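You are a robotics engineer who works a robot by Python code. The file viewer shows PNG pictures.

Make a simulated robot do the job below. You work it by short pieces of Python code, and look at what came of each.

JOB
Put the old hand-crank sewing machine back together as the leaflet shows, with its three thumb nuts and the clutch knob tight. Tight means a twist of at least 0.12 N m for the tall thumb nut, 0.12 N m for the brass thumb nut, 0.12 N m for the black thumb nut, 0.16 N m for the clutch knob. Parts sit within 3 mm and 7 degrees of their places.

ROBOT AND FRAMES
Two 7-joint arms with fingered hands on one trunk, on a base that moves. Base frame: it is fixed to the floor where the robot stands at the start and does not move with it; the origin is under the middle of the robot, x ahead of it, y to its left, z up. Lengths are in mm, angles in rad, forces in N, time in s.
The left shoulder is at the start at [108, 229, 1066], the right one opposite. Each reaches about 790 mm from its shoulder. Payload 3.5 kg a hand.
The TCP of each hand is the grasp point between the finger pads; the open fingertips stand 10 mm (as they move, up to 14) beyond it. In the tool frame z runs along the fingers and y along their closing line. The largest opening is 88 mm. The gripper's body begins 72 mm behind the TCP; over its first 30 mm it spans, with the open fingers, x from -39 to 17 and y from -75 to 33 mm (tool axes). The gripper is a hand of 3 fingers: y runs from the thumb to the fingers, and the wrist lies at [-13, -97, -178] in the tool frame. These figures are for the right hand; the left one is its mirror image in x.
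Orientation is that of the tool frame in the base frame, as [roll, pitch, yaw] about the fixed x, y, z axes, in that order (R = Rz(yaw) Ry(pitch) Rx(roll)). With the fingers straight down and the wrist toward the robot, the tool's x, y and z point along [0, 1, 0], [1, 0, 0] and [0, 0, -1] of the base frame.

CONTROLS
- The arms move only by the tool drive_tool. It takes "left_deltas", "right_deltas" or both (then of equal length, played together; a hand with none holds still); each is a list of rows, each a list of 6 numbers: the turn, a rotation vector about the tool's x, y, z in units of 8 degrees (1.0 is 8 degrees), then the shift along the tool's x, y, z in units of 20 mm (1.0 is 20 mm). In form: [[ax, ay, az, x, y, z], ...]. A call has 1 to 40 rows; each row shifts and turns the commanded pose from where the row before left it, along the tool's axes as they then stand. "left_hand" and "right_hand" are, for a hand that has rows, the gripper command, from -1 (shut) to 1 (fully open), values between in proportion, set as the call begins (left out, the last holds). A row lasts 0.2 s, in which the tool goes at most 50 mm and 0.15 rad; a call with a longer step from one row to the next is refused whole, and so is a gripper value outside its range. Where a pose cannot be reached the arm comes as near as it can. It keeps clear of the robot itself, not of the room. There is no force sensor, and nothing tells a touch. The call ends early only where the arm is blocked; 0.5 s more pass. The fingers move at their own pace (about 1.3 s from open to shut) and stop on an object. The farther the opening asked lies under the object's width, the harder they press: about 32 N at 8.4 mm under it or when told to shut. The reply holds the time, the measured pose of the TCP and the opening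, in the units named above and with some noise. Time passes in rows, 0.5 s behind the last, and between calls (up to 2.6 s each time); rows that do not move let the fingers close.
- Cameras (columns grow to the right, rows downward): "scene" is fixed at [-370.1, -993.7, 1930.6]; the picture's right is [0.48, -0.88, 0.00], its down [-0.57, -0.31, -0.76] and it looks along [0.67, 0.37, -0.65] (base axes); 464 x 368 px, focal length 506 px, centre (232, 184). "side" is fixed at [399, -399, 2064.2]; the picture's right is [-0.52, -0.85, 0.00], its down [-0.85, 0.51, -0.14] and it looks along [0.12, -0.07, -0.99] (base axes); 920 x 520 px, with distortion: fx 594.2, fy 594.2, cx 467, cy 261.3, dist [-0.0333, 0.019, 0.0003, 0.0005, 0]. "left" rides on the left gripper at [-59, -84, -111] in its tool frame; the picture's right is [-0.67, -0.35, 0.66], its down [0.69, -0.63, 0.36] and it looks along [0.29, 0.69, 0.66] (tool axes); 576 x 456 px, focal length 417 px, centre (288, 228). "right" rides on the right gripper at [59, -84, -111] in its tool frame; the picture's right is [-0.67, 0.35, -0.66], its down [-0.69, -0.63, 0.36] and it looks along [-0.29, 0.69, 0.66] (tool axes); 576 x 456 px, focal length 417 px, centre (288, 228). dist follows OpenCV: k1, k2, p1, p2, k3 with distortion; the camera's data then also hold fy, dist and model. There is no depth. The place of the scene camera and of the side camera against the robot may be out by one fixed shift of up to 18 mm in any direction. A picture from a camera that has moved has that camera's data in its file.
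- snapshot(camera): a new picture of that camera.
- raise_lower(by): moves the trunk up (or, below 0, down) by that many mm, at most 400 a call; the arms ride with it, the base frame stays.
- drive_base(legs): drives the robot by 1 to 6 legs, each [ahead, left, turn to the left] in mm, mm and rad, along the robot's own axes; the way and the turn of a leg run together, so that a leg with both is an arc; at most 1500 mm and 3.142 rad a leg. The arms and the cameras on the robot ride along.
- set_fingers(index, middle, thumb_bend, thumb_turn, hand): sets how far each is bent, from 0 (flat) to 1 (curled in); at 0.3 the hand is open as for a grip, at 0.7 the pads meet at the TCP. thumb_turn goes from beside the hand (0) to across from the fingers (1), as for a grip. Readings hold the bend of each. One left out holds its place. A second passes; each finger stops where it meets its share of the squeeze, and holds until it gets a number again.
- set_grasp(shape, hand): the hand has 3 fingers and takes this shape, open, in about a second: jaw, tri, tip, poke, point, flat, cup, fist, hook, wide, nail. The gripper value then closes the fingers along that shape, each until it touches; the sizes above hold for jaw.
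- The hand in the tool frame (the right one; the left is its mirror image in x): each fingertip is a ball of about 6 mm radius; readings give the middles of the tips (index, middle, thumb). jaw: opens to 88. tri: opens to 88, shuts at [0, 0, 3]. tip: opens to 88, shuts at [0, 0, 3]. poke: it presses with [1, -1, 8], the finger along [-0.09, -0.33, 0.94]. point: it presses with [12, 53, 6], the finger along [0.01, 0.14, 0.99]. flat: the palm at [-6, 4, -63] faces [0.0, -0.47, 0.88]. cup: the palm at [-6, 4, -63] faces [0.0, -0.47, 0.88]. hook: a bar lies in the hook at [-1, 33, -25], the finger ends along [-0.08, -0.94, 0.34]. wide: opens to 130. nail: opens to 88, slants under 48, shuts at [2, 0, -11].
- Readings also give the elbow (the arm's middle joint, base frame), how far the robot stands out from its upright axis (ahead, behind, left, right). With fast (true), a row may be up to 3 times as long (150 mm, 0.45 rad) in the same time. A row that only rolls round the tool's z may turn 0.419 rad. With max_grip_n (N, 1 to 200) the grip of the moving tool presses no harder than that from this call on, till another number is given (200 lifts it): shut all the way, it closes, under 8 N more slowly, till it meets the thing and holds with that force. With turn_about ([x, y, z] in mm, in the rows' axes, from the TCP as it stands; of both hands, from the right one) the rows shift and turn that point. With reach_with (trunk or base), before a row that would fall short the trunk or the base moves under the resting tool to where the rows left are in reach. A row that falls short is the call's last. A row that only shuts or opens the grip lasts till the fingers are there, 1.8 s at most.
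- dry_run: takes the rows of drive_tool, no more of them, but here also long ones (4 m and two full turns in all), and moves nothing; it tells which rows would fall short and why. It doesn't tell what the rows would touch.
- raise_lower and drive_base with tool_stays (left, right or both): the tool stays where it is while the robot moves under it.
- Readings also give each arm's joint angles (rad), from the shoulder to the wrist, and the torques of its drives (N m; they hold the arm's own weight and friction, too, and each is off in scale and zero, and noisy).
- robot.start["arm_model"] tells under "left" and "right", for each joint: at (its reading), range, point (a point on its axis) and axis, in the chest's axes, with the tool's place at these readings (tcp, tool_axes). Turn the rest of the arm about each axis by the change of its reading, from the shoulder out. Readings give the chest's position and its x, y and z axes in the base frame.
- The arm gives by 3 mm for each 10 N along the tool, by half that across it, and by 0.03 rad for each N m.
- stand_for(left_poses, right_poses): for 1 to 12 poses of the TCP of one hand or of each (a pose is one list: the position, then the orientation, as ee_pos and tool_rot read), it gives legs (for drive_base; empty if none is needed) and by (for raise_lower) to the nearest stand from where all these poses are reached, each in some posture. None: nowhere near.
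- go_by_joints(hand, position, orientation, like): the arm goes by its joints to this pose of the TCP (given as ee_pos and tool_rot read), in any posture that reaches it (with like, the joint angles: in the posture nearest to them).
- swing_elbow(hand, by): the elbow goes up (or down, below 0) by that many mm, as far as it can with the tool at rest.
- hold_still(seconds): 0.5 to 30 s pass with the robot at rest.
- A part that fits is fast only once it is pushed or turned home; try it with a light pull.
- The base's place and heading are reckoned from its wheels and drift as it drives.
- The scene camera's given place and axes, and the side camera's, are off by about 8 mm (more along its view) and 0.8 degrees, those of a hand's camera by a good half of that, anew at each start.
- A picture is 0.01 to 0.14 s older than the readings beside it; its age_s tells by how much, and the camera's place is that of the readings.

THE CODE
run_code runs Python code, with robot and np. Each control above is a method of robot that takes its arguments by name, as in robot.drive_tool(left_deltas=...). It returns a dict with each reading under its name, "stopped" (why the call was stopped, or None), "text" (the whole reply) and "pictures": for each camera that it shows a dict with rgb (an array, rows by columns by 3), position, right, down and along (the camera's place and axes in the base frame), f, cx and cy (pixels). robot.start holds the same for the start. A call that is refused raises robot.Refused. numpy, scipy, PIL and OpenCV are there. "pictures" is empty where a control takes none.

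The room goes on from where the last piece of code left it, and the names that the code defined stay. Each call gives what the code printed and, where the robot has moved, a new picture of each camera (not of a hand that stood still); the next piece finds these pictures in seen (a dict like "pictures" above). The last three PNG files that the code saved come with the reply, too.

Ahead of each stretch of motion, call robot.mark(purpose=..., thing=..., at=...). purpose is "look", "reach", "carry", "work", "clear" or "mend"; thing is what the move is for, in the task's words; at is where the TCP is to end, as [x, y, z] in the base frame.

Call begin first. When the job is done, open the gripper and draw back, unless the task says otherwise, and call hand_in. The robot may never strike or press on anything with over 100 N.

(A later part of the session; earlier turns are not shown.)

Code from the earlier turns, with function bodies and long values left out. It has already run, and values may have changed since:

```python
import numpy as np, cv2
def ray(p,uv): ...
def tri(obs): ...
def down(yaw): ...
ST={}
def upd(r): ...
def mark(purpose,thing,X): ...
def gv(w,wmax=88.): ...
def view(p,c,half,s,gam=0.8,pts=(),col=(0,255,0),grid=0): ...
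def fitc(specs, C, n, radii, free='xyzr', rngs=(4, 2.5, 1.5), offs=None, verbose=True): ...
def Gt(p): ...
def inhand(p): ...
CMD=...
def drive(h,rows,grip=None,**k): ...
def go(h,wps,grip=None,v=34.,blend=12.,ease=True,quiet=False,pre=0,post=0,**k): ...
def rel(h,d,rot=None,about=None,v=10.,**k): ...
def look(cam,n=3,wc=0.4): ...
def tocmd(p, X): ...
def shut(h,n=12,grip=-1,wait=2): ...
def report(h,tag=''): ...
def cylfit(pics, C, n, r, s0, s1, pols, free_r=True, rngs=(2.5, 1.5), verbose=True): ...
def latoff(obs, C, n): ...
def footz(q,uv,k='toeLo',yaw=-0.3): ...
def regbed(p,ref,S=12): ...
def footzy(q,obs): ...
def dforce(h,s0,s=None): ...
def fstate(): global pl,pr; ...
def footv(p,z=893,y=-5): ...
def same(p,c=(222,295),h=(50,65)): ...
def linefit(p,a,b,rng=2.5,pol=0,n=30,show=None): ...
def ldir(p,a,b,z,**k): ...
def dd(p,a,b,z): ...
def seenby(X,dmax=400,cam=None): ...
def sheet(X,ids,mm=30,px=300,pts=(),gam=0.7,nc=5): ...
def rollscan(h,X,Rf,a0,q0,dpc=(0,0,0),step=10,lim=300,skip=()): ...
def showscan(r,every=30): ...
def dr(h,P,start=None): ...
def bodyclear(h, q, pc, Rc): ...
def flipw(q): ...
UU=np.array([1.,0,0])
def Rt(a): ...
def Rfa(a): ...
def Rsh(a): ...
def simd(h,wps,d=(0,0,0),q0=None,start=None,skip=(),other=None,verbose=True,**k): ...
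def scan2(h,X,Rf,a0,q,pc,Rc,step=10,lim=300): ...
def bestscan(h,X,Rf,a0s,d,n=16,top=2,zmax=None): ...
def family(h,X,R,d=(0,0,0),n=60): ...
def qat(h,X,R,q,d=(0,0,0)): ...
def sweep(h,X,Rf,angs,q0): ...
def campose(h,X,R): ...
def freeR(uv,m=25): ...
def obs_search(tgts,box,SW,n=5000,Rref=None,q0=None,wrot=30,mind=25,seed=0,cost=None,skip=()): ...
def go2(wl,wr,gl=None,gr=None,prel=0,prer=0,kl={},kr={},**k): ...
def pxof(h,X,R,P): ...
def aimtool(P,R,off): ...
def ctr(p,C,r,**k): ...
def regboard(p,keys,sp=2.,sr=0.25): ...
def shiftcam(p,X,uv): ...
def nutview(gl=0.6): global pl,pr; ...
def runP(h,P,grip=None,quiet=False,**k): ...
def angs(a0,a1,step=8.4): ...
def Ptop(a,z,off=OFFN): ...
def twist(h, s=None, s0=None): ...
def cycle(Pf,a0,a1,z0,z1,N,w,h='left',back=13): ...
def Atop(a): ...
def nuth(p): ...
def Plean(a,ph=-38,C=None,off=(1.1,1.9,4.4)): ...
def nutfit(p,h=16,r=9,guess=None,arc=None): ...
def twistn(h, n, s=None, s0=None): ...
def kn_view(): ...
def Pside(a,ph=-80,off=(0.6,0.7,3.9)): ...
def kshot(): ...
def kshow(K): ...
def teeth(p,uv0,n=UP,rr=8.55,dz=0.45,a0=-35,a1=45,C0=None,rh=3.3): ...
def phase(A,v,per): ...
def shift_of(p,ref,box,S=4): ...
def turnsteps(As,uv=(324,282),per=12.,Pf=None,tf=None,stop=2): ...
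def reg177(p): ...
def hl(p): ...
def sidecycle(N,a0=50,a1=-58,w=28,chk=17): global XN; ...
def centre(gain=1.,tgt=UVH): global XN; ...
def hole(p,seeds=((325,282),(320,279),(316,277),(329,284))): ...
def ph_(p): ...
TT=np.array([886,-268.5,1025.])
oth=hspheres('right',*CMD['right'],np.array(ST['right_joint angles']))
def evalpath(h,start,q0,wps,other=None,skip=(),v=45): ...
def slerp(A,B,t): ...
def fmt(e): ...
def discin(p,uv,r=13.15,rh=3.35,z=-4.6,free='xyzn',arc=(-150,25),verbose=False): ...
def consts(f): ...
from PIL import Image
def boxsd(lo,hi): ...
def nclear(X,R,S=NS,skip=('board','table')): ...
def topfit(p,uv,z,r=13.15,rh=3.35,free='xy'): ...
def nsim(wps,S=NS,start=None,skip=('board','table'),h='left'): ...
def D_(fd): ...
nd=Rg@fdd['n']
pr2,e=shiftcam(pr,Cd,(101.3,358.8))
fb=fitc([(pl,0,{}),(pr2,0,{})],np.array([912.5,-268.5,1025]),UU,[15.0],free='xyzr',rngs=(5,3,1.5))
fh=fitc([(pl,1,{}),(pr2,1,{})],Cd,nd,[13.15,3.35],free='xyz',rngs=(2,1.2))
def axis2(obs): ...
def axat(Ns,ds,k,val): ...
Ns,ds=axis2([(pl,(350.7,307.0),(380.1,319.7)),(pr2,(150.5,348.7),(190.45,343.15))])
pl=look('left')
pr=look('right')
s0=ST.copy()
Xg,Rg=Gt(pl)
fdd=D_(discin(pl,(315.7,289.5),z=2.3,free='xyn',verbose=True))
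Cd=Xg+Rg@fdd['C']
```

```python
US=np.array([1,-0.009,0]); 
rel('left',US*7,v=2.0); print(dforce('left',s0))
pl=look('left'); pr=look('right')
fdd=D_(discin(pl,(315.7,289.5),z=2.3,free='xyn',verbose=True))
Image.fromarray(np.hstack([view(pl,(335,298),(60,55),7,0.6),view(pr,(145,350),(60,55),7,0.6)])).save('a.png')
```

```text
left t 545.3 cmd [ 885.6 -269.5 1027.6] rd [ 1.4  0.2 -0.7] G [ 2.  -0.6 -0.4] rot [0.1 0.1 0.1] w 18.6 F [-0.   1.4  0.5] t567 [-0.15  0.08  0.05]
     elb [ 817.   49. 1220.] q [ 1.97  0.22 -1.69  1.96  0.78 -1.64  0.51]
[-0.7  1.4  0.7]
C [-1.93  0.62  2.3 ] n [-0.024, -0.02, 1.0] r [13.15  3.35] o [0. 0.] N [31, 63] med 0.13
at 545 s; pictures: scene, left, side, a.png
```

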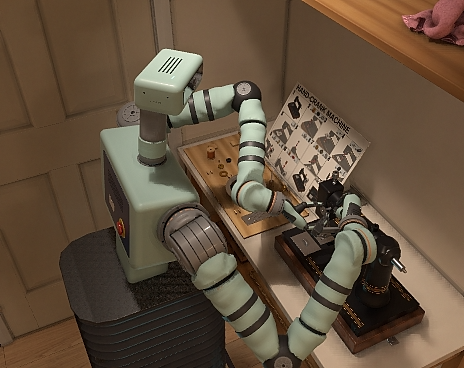

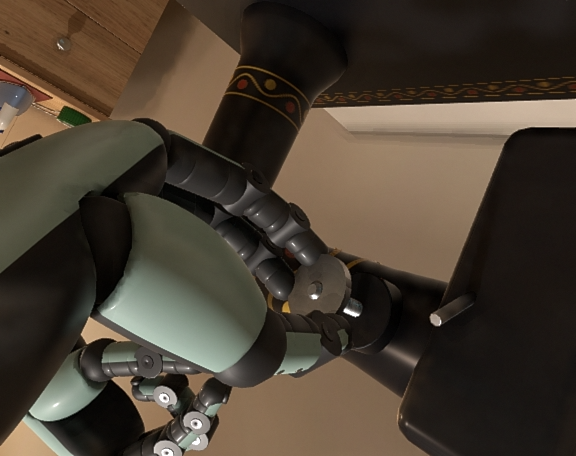

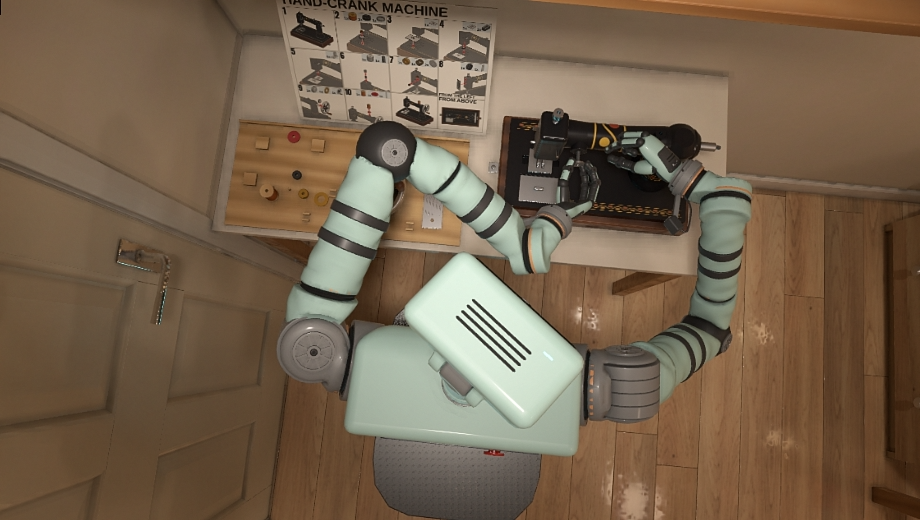

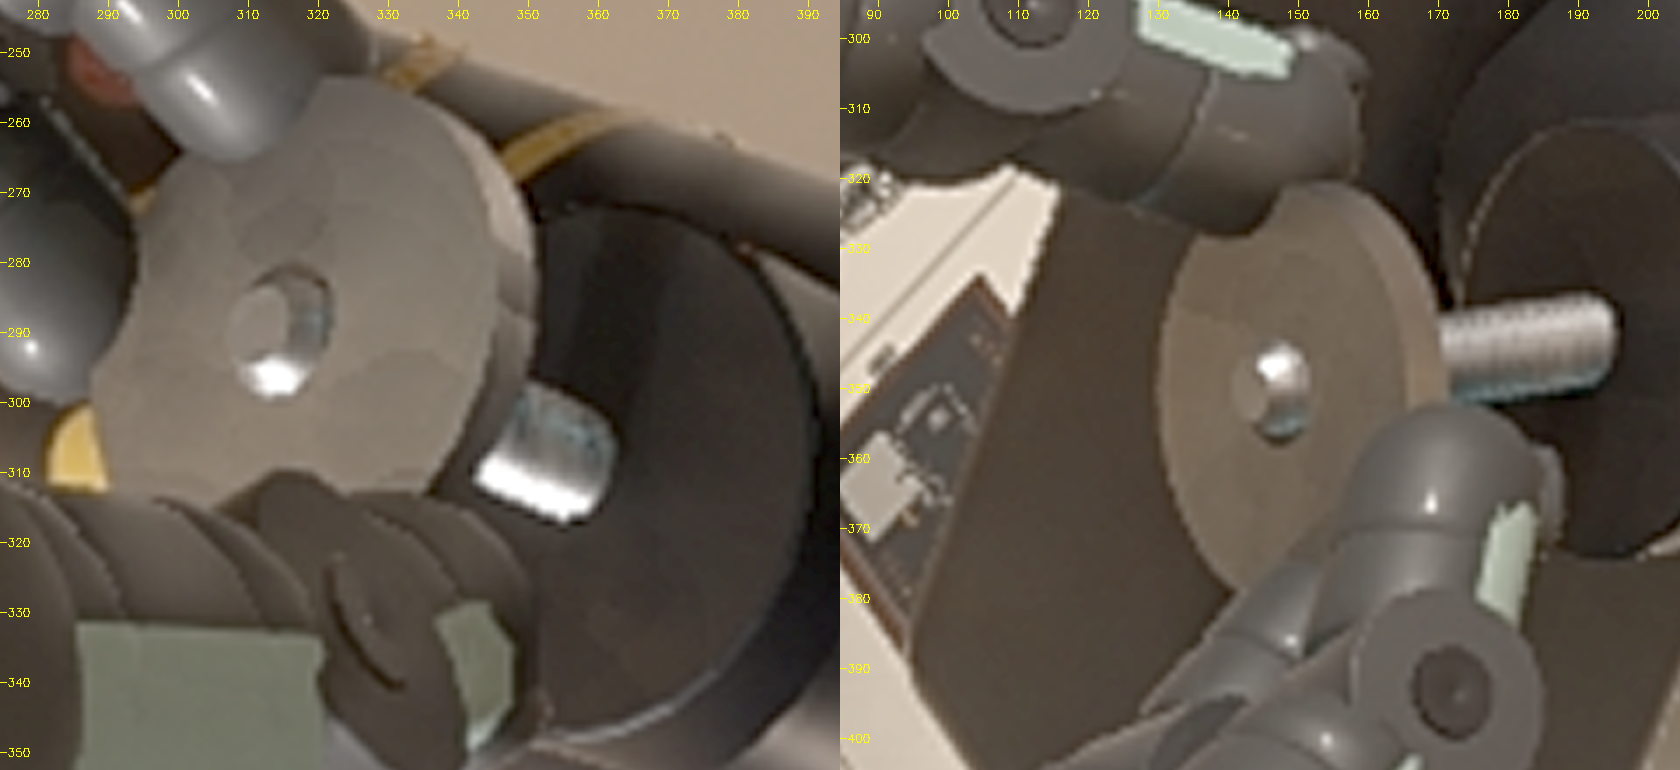

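```python
rel('left',US*16+np.array([0,0,0.5]),v=4.0); print(dforce('left',s0))
pl=look('left'); pr=look('right')
fdd=D_(discin(pl,(315.7,289.5),z=2.3,free='xyn',verbose=True))
Image.fromarray(np.hstack([view(pl,(325,298),(60,55),7,0.6),view(pr,(175,345),(60,55),7,0.6)])).save('a.png')
```

```text
left t 546.8 cmd [ 901.6 -269.6 1028.1] rd [ 0.8 -0.3 -0.5] G [ 0.1  0.  -1.9] rot [0.1 0.1 0.1] w 18.6 F [-0.3  2.1  0.3] t567 [-0.23  0.21 -0.03]
     elb [ 815.   54. 1220.] q [ 1.97  0.24 -1.7   1.93  0.75 -1.57  0.47]
[-1.3  2.3  0.5]
C [-2.49  0.62  2.3 ] n [-0.004, -0.009, 1.0] r [13.15  3.35] o [0. 0.] N [34, 56] med 0.24
at 547 s; pictures: scene, left, side, a.png
```

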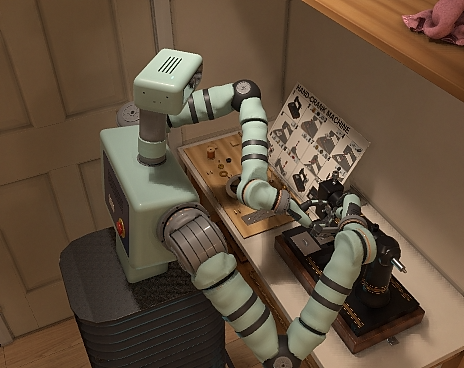

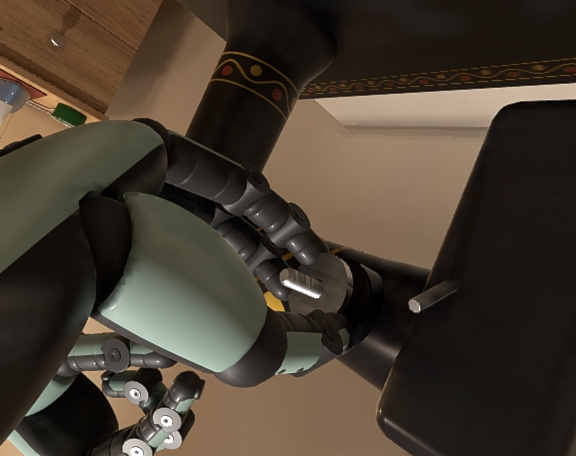

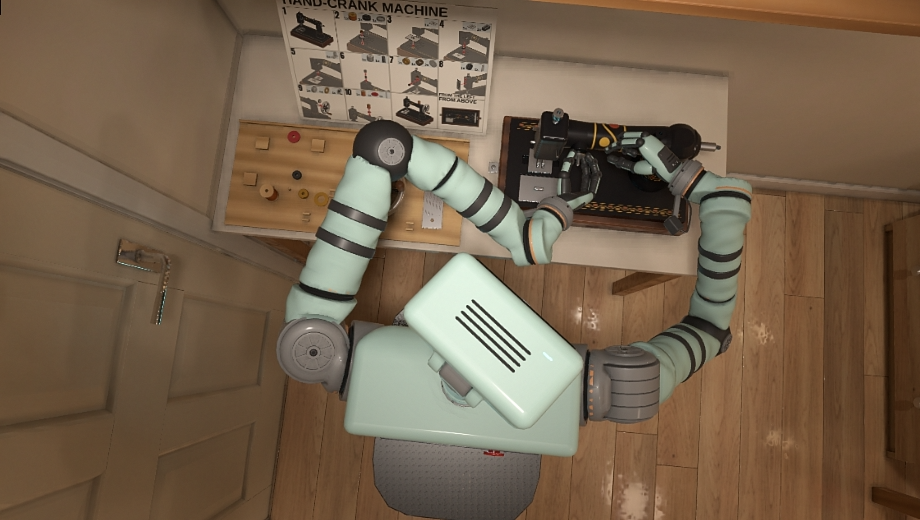

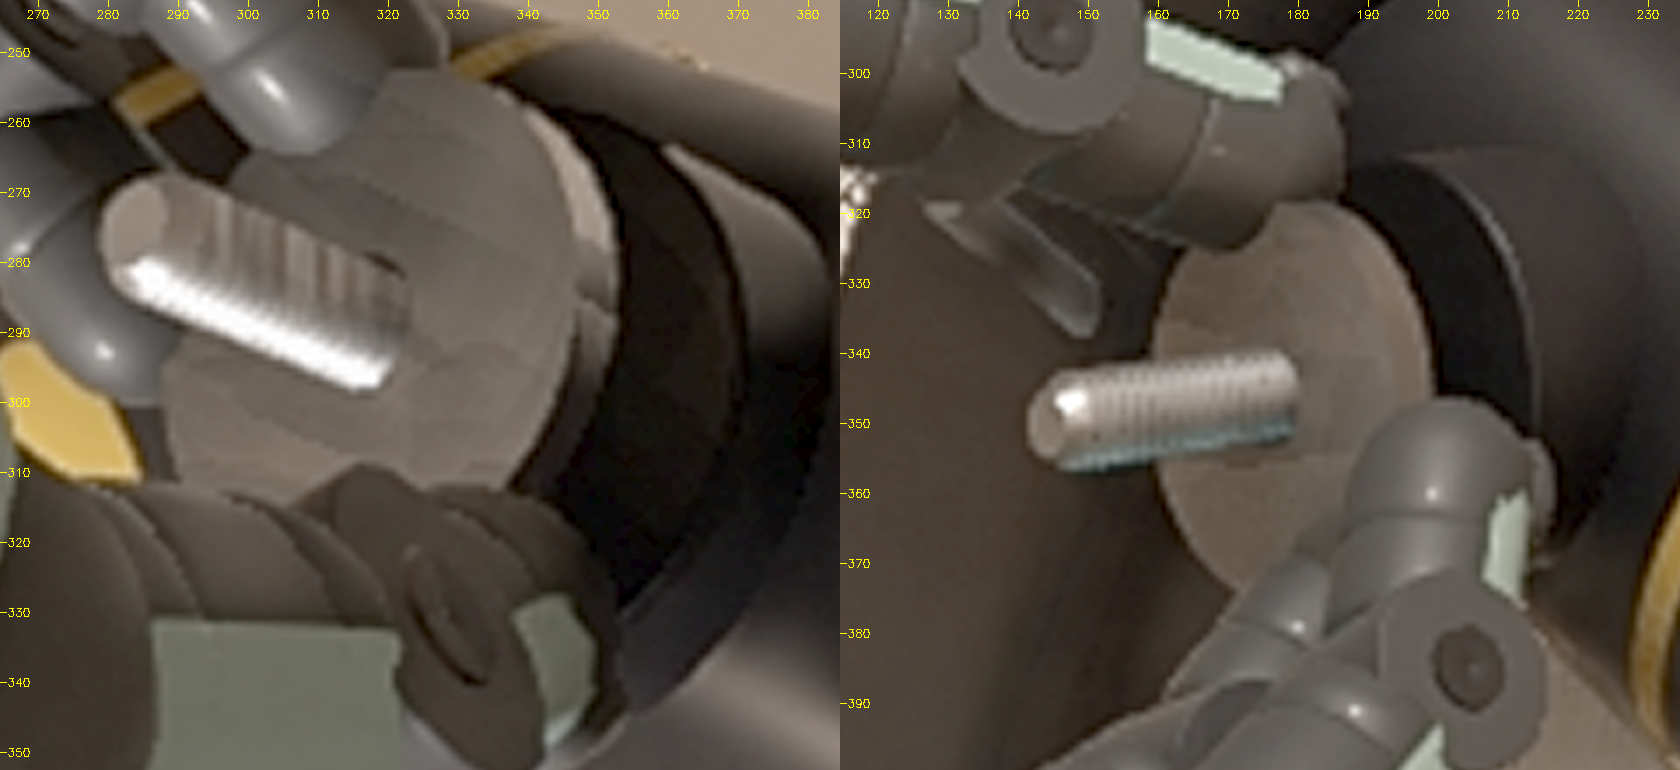

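```python
rel('left',US*1.5+np.array([0,0.4,0]),v=3.0,quiet=True)
mark('clear','tension disc',CMD['left'][0]-US*45)
drive('left',[[0]*6],grip=gv(40))
pr=look('right'); a1=view(pr,(175,345),(60,55),7,0.6)
X0,R0=CMD['left']
Rn=down(-15); Xn=aimtool(np.array([947.0,-29.7,0]),Rn,(-1.0,1.5,0)); Xn[2]=822
wps=[(X0-US*40,R0),(TT+np.array([-55,25,0]),slerp(down(-80),Rt(120),0.8)),((850,-130,1020),slerp(down(-80),Rt(120),0.15)),((915,-40,930),down(-40)),(Xn,Rn)]
simd('left',wps,other=oth)
mark('reach','second tension disc',Xn)
go('left',wps,v=34)
upd(robot.set_grasp(shape='nail',hand='left'))
pr=look('right'); pl=look('left')
Image.fromarray(np.hstack([a1,view(pr,(175,345),(60,55),7,0.6)])).save('a.png')
```

```text
left rows 30 err 0.1 dq 0.12 m 0.34 min|q6| 1.26 q [ 1.14  0.79 -1.28  1.92  0.95 -1.42  1.68] elb [ 775.  281. 1048.] 
    clear [(-2.3, 'tstud', 0, 0), (23.8, 'board', 0, 29)] other 42
left t 555.8 cmd [945.8 -28.3 822. ] rd [ 1.6 -0.5  1.5] G [ 0.6 -0.1 -0.2] rot [-0.1  0.3  0. ] w 39.1 F [-0.1 -0.2  0.1] t567 [ 0.01 -0.01  0.01]
     elb [ 773.  280. 1052.] q [ 1.14  0.8  -1.27  1.93  0.96 -1.43  1.68]
at 557 s; pictures: scene, left, side, a.png
```

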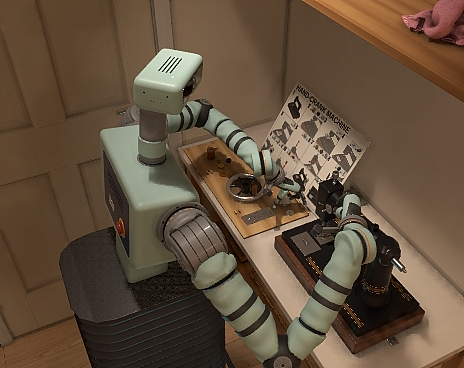

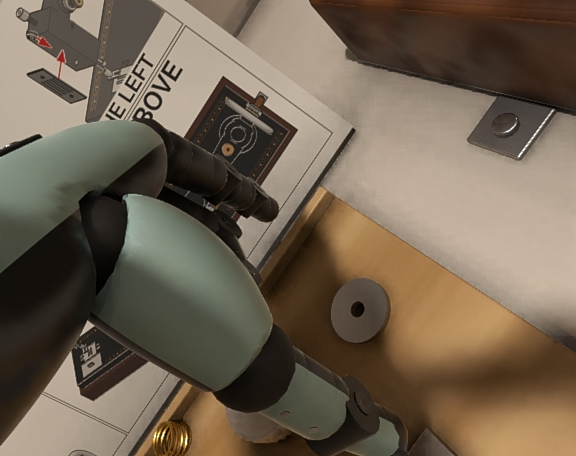

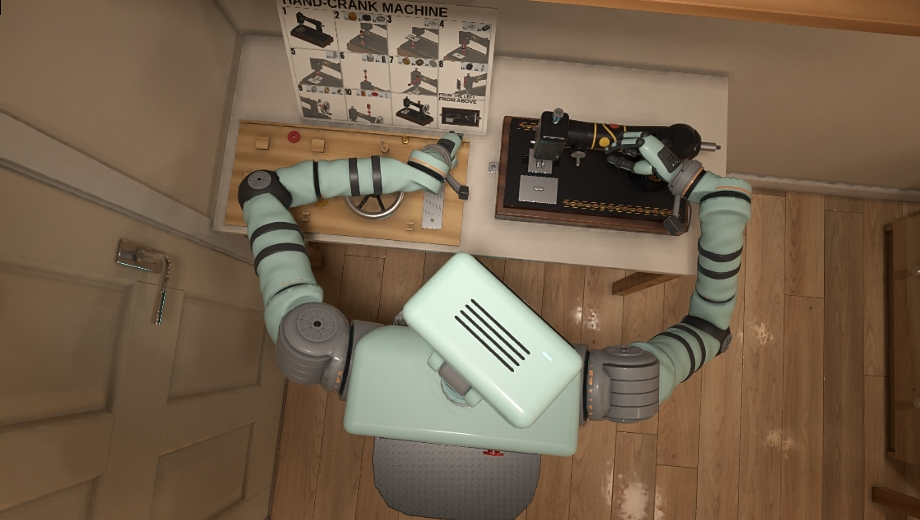

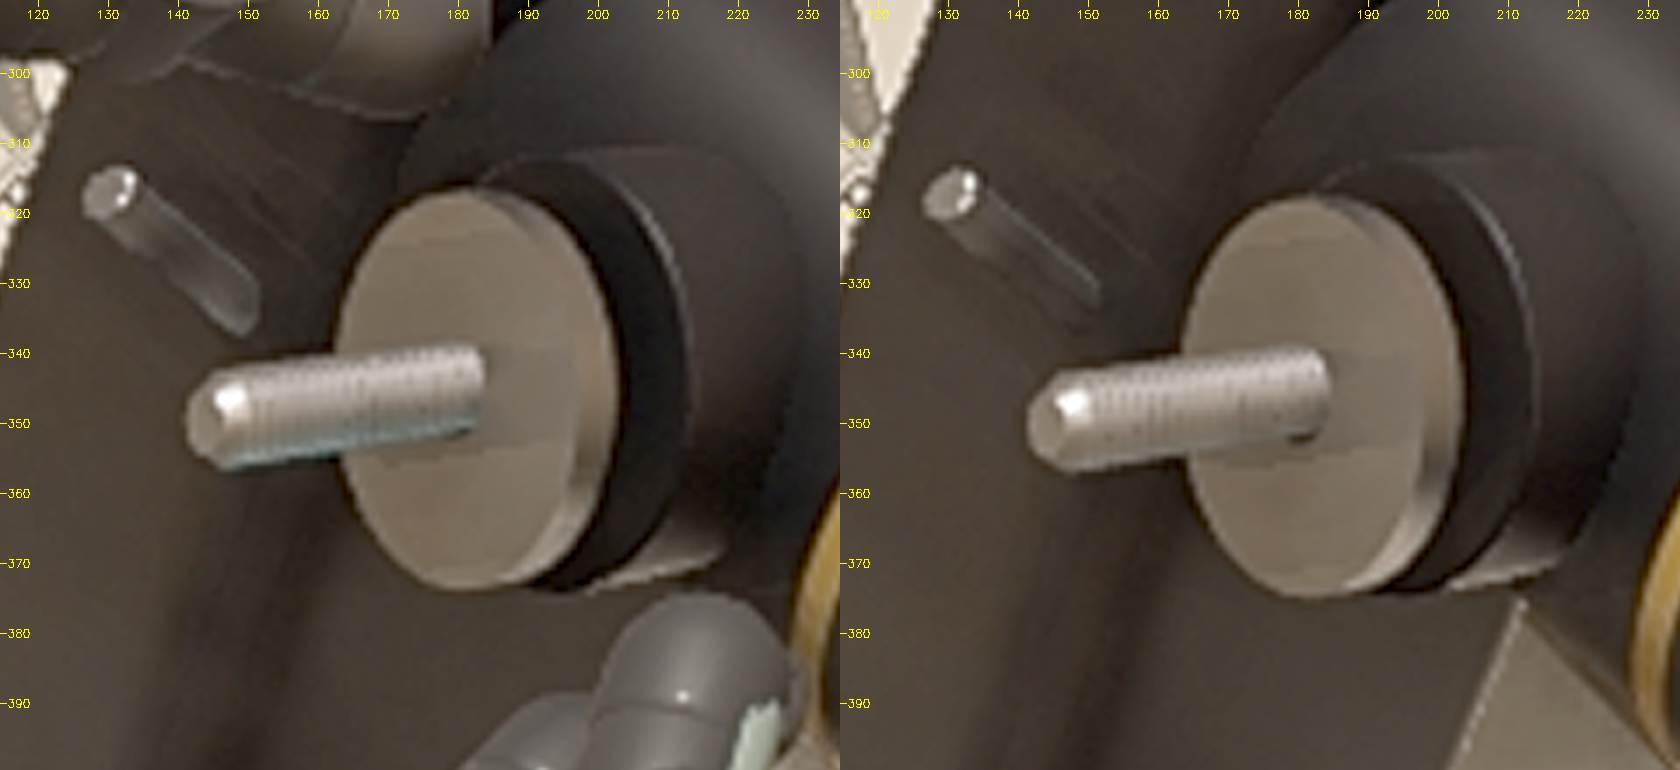

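```python
f2=topfit(pl,(357.5,309),791.0); Cc=tocmd(pl,f2['C']); print(Cc)
X=aimtool(Cc,Rn,(-1.0,1.5,0)); X[2]=787
go('left',[(X+[0,0,16],Rn),(X,Rn)],grip=gv(25),v=7,blend=5,pre=1)
pl=look('left'); s0=ST.copy()
f=discin(pl,(300,285),z=-3,free='xyz',verbose=True); print(ST['left_fingertips'])
Image.fromarray(view(pl,(300,285),(75,75),6,0.6)).save('a.png')
```

```text
C [947.57 -29.77 791.  ] n  r [13.15  3.35] o [0. 0.] N [70, 72] med 0.29
[946.92 -29.63 790.57]
left t 562.6 cmd [945.7 -28.3 787. ] rd [ 1.5 -1.1 -0.7] G [ 1.   0.2 -0.4] rot [-0.   0.3  0. ] w 25.8 F [ 0.5 -0.4 -0.5] t567 [ 0.05 -0.07  0.  ]
     elb [ 767.  271. 1031.] q [ 1.08  0.75 -1.31  1.84  0.85 -1.34  1.66]
C [ 0.43  1.52 -3.87] n  r [13.15  3.35] o [0. 0.] N [40, 72] med 0.26
[[-1.9, 19.1, -10.9], [7.9, -3.4, -41.0], [-1.2, -18.7, -10.7]]
at 563 s; pictures: scene, left, side, a.png
```

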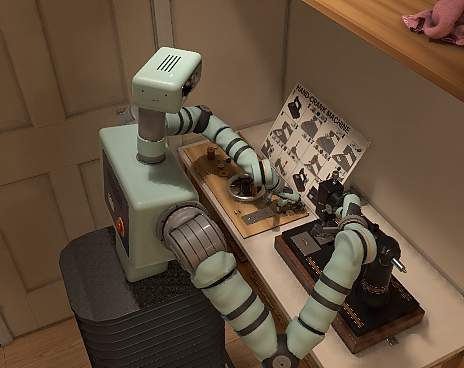

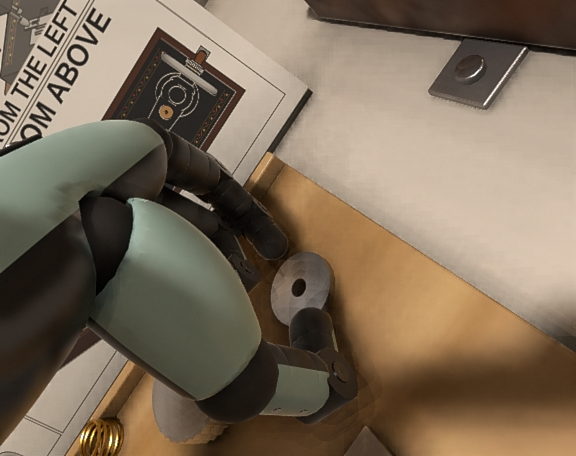

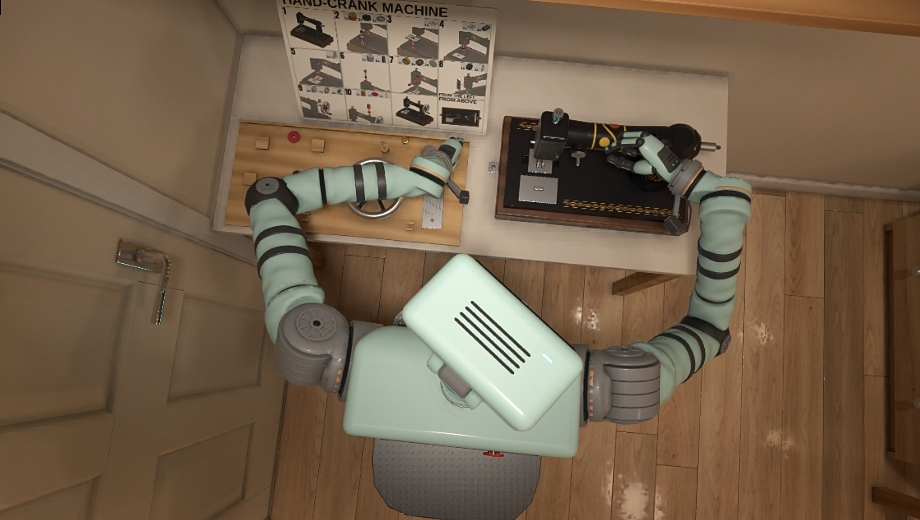

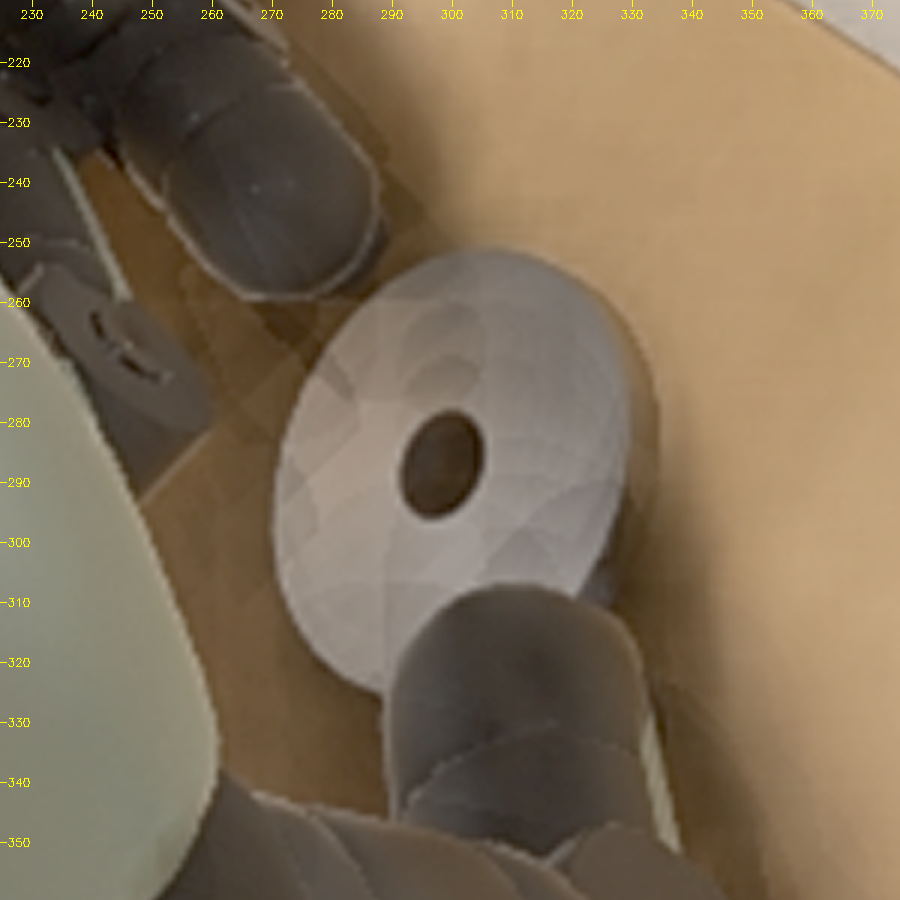

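```python
X=CMD['left'][0]+Rn@np.array([1.3,0,0]); X[2]=782.4
go('left',[(X+[0,0,2.5],Rn),(X,Rn)],v=2.5,blend=1); print(dforce('left',s0))
pl=look('left'); f=discin(pl,(297,283),z=-6,free='xyz',verbose=True)
if D_(f)['C'][2]<-5.3:
    shut('left',5)
    drive('left',[[0,0,0,0,0,-0.4]]*3); report('left')
    pl=look('left'); f=discin(pl,(303,284),z=-5.5,free='xyzn',verbose=True); print(ST['left_fingertips'])
Image.fromarray(view(pl,(305,285),(65,65),6,0.6)).save('a.png')
```

```text
left t 564.8 cmd [946.1 -27.  782.4] rd [ 1.9 -0.2  1.1] G [ 1.9 -0.3  0.8] rot [-0.   0.3  0.1] w 25.8 F [0.3 0.1 2.6] t567 [ 0.25  0.06 -0.01]
[-0.2  0.5  3.2]
C [-1.95  1.62 -6.97] n  r [13.15  3.35] o [0. 0.] N [44, 72] med 0.26
width 19.5 [[-2.2, 14.9, -10.1], [7.9, -3.4, -41.0], [-1.9, -17.7, -11.3]] t 565.8
left t 566.8 cmd [946.1 -27.  806.4] rd [-0.6 -0.5 -1.2] G [ 0.1 -0.9 -0.6] rot [-0.   0.3  0.1] w 18.3 F [-0.7  0.2  1.1] t567 [ 0.02  0.   -0.01]
C [-2.62  0.45 -5.15] n [0.164, -0.034, 0.986] r [13.15  3.35] o [0. 0.] N [44, 60] med 0.08
[[-2.2, 14.9, -10.1], [7.6, -2.0, -47.5], [-0.7, -16.9, -10.9]]
at 567 s; pictures: scene, left, side, a.png
```

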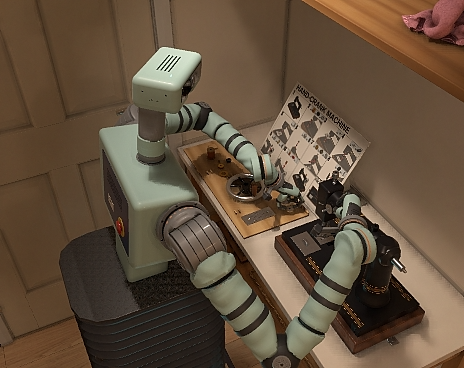

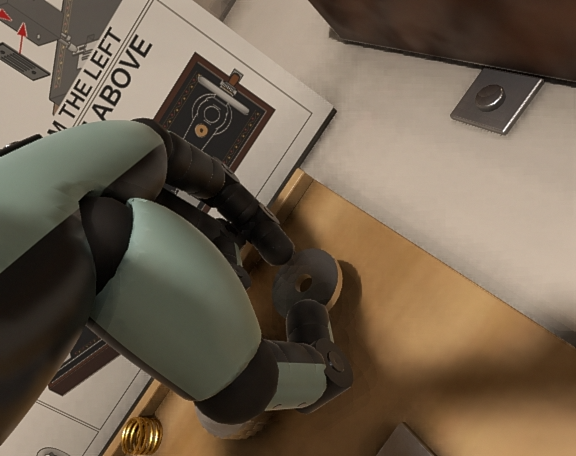

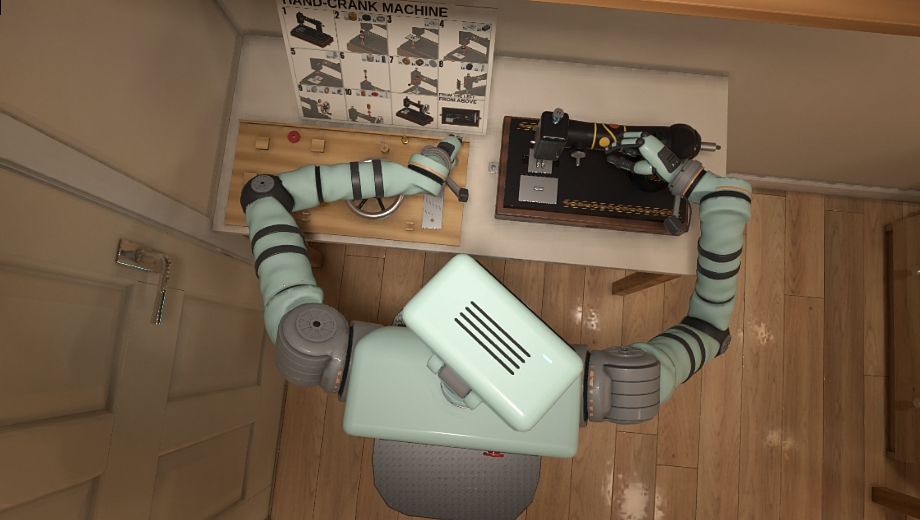

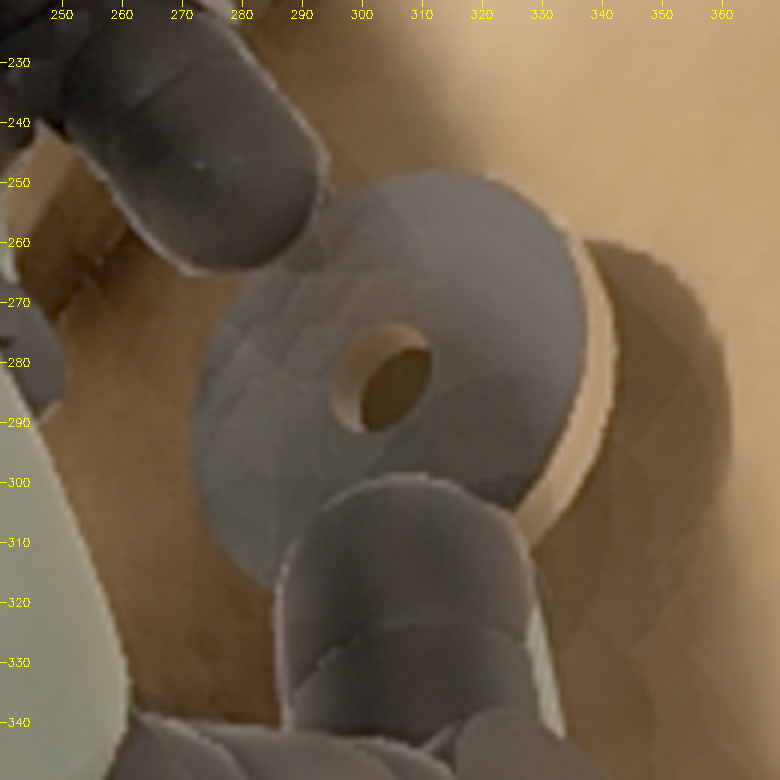

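```python
X=np.array([795.5,53.5,792.0])
wps=[((860,18,806),Rn),(X+[3,-1,9],Rn),(X,Rn)]
nsim(wps); simd('left',wps)
mark('carry','second tension disc',X)
go('left',wps,v=24,blend=5)
pl=look('left'); f=discin(pl,(303,284),z=-5.5,free='xyzn',verbose=True); print(ST['left_fingertips'])
Image.fromarray(view(pl,(320,290),(70,65),8,0.6)).save('a.png')
```

```text
nclear 25 [(12.3, 'fplate', 0, 17), (17.2, 'wheel', 14, 24), (21.9, 'crank', 15, 19), (24.5, 'knob', 0, 4)]
left rows 8 err 0.1 dq 0.11 m 0.09 min|q6| 1.39 q [ 0.8   1.08 -1.37  2.42  0.62 -1.54  1.9 ] elb [ 684.  370. 1033.] 
    clear [(-6.2, 'board', 0, 7), (0.5, 'fplate', 0, 4)] 
left t 569.3 cmd [795.5  53.5 792. ] rd [0.5 0.2 0.2] G [ 0.3 -0.3 -0.2] rot [0.  0.2 0. ] w 18.3 F [ 1.1 -0.8  3.2] t567 [ 0.51  0.13 -0.02]
     elb [ 686.  370. 1034.] q [ 0.8   1.09 -1.36  2.43  0.62 -1.54  1.91]
C [-2.76  0.88 -4.8 ] n [0.013, 0.001, 1.0] r [13.15  3.35] o [0. 0.] N [45, 67] med 0.13
[[-2.2, 14.9, -10.1], [7.2, -3.5, -48.0], [-1.5, -16.6, -11.4]]
at 570 s; pictures: scene, left, side, a.png
```

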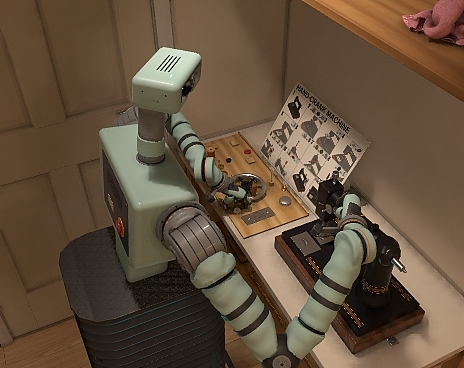

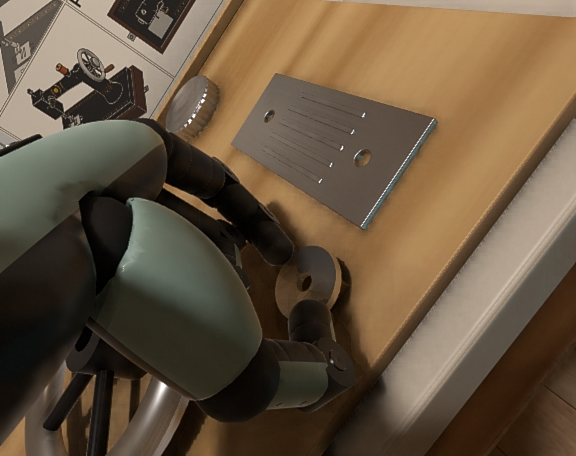

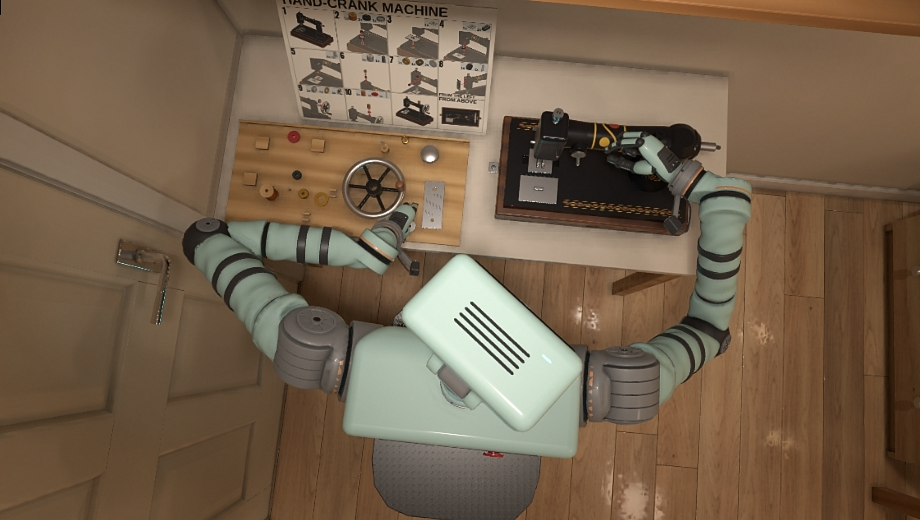

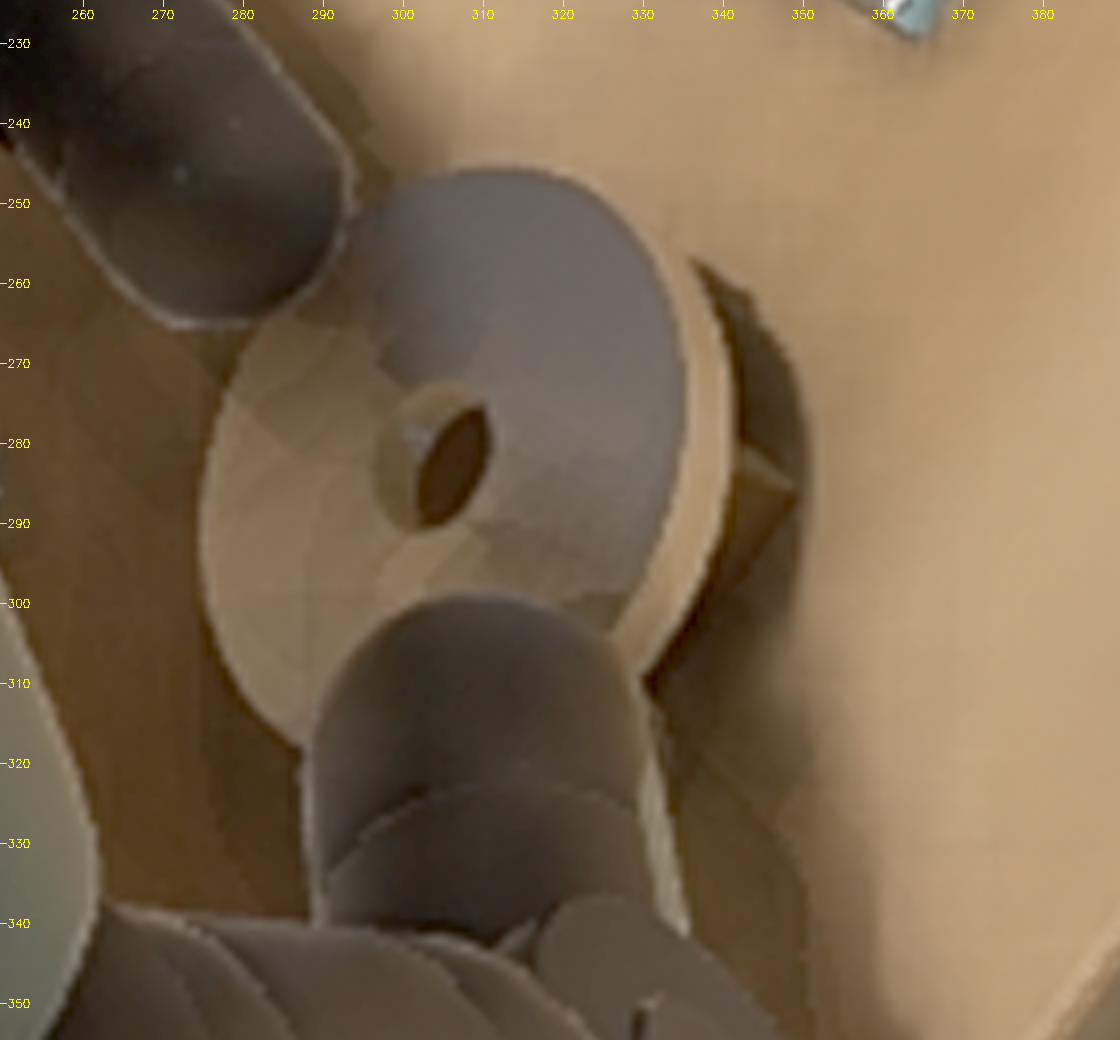

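```python
Xd=CMD['left'][0]+Rn@np.array([-2.76,0.7,0])
mark('reach','second tension disc',(793,50.6,800.5))
drive('left',[[0,0,0,0,0,-0.02]],grip=gv(33)); drive('left',[[0,0,0,0,0,-0.35],[0,0,0,0,0,-0.4]])
upd(robot.set_grasp(shape='tri',hand='left'))
X=aimtool(Xd,Rn,(0.6,2.0,0)); X[2]=800.7
go('left',[(X,Rn)],grip=gv(36),v=4,post=1)
pl=look('left'); f=discin(pl,(309,291),z=3,free='xyz',verbose=True); print(ST['left_fingertips'])
Image.fromarray(view(pl,(310,285),(90,85),5,0.6)).save('a.png')
```

```text
left t 574.6 cmd [793.4  50.6 800.7] rd [ 1.1 -1.5 -0.2] G [ 0.4 -2.6  0.1] rot [-0.   0.3  0. ] w 35.9 F [-0.2 -0.5 -0.1] t567 [-0.01  0.02 -0.01]
C [0.98 0.78 2.32] n  r [13.15  3.35] o [0. 0.] N [43, 61] med 0.11
[[-7.2, 24.2, 3.8], [6.8, 24.2, 3.4], [0.0, -25.1, 3.0]]
at 575 s; pictures: scene, left, side, a.png
```

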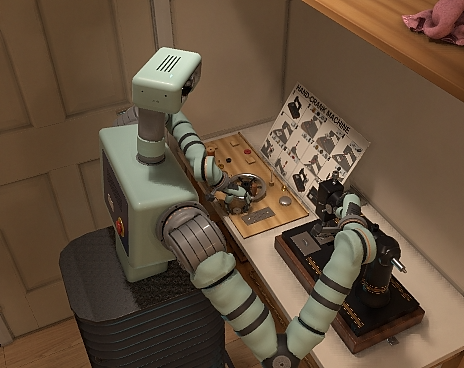

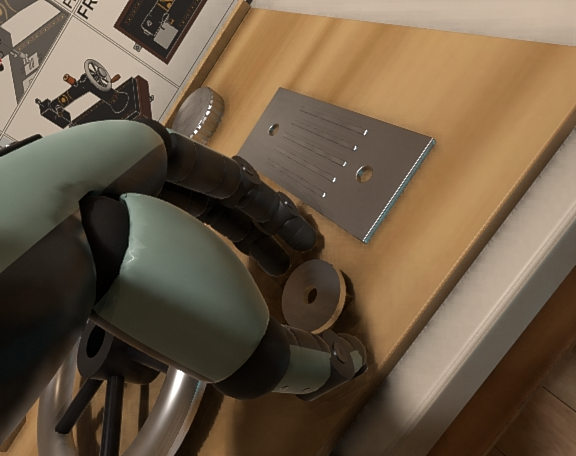

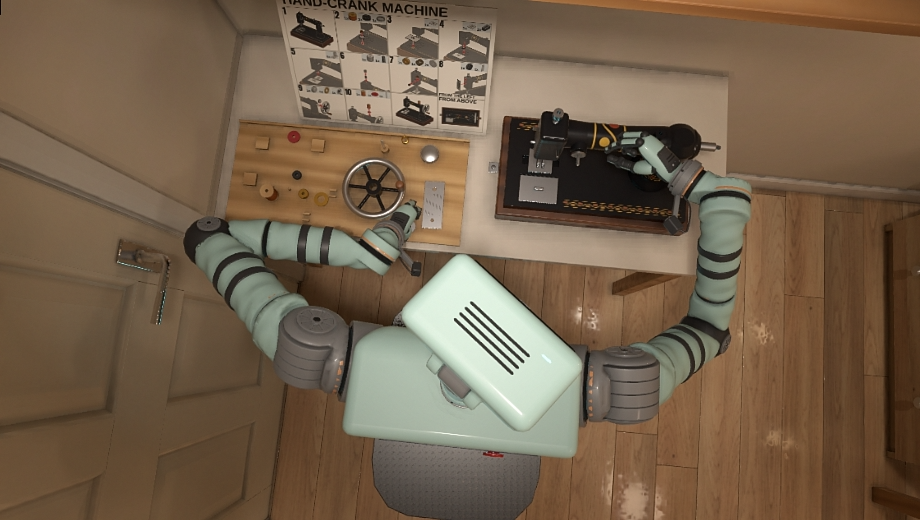

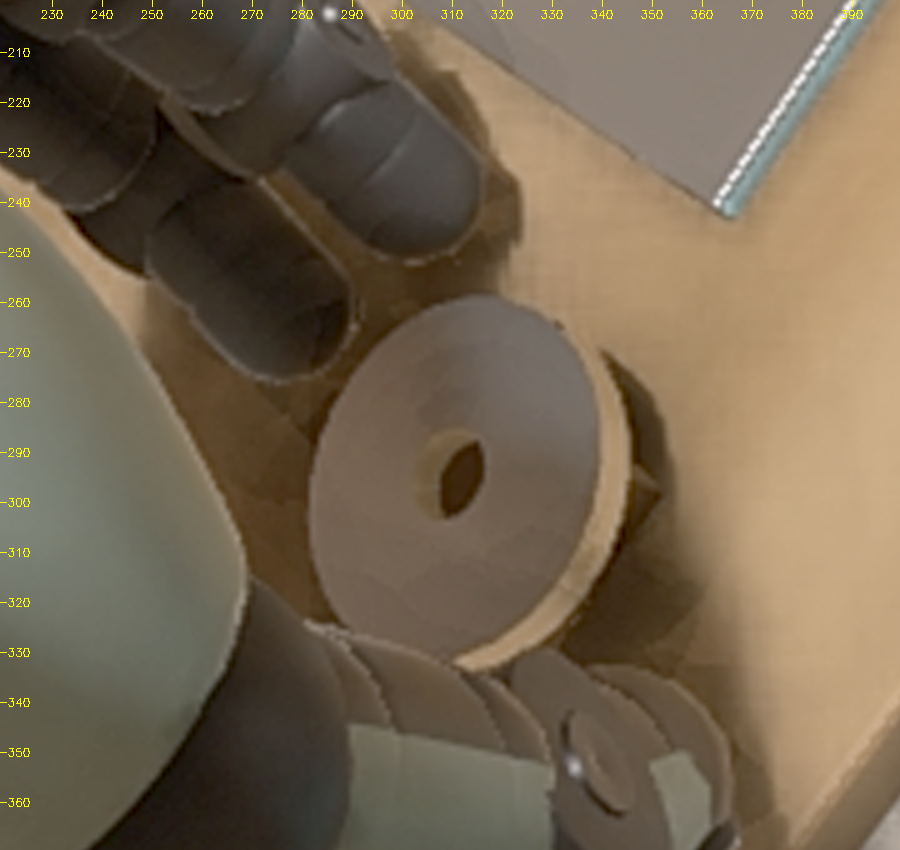

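```python
drive('left',[[0,0,0,0.01,-0.02,-0.035]],grip=-1,max_grip_n=6); drive('left',[[0]*6]*2)
print(ST['left_width'],ST['left_fingertips'])
mark('carry','second tension disc',(878,-269,1027))
go('left',[(CMD['left'][0]+[0,0,14],Rn),((812,38,826),Rn)],v=14,blend=5)
pl=look('left'); f=discin(pl,(313,291),z=2.4,free='xyzn',verbose=True); print(ST['left_fingertips'])
Image.fromarray(view(pl,(310,285),(90,85),5,0.6)).save('a.png')
```

```text
18.0 [[-8.7, 13.5, 3.6], [6.8, 15.8, 3.0], [0.1, -15.8, 1.2]]
left t 579.6 cmd [812.  38. 826.] rd [-0.5  0.2 -0.9] G [ 0.3 -0.7 -1.6] rot [-0.1  0.4  0. ] w 18.0 F [-1.4  0.2  1. ] t567 [-0.16  0.08 -0.04]
C [-5.67 -8.74 -8.69] n [-0.122, -0.083, 0.989] r [13.15  3.35] o [0. 0.] N [15, 38] med 0.28
[[-7.5, 13.2, 4.3], [6.8, 15.8, 3.0], [0.1, -15.8, 1.2]]
at 580 s; pictures: scene, left, side, a.png
```

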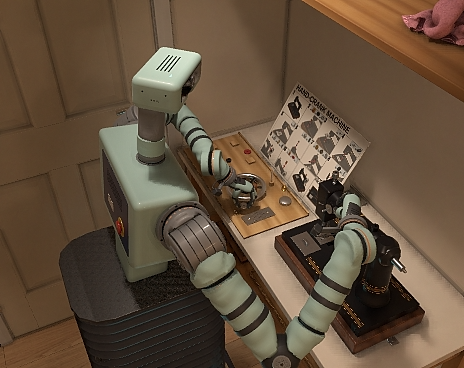

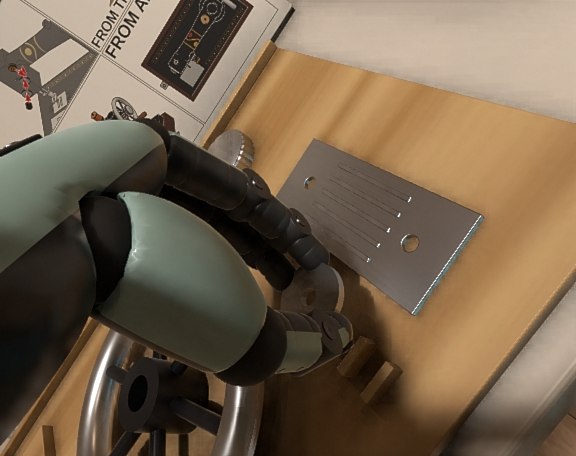

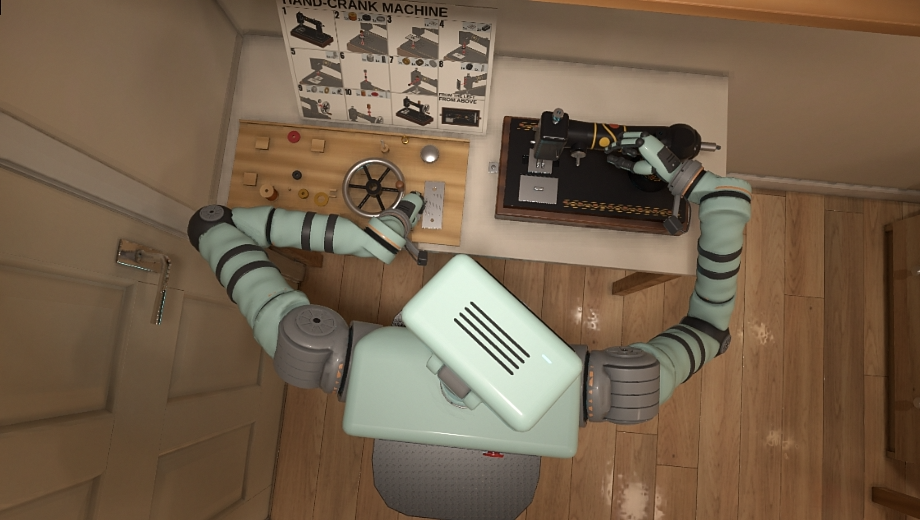

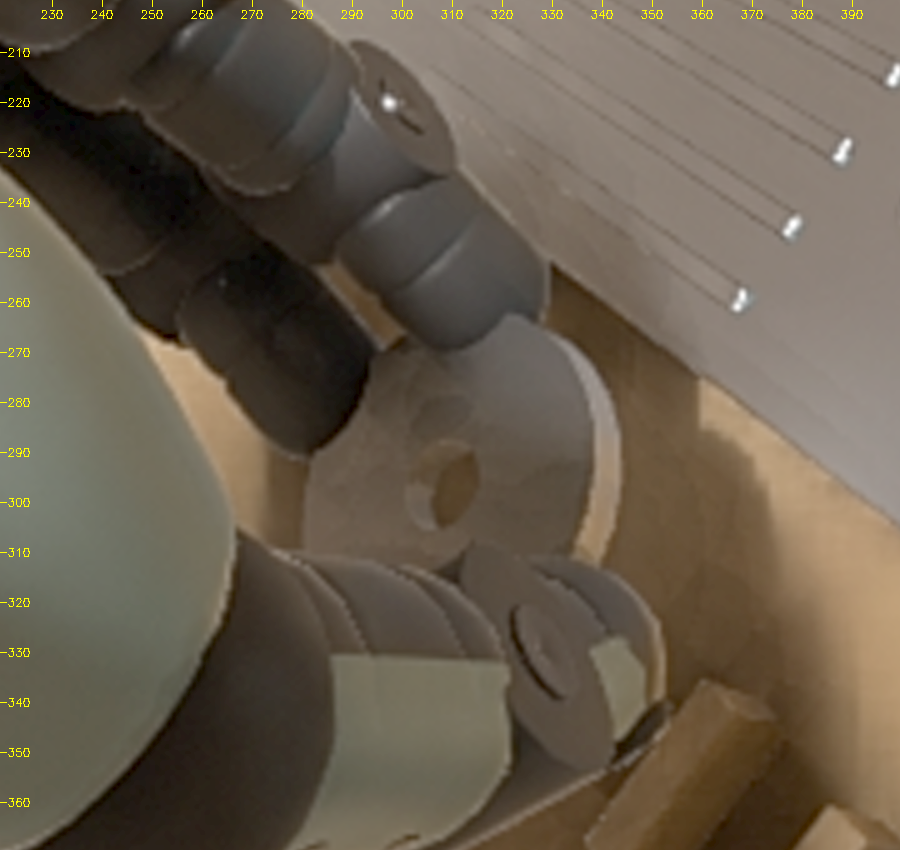

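```python
f=D_(discin(pl,(308,296.3),z=2.6,free='xyn',verbose=True)); f_=D_(discin(pl,(308,296.3),z=2.6,free='xyzn',verbose=True))
Image.fromarray(view(inhand(pl),(310,290),(60,55),7,0.6,pts=f['rings'])).save('a.png')
```

```text
C [1.92 0.71 2.6 ] n [0.014, -0.011, 1.0] r [13.15  3.35] o [0. 0.] N [36, 64] med 0.09
C [1.84 0.57 2.42] n [0.014, -0.014, 1.0] r [13.15  3.35] o [0. 0.] N [38, 64] med 0.08
at 580 s; pictures: a.png
```

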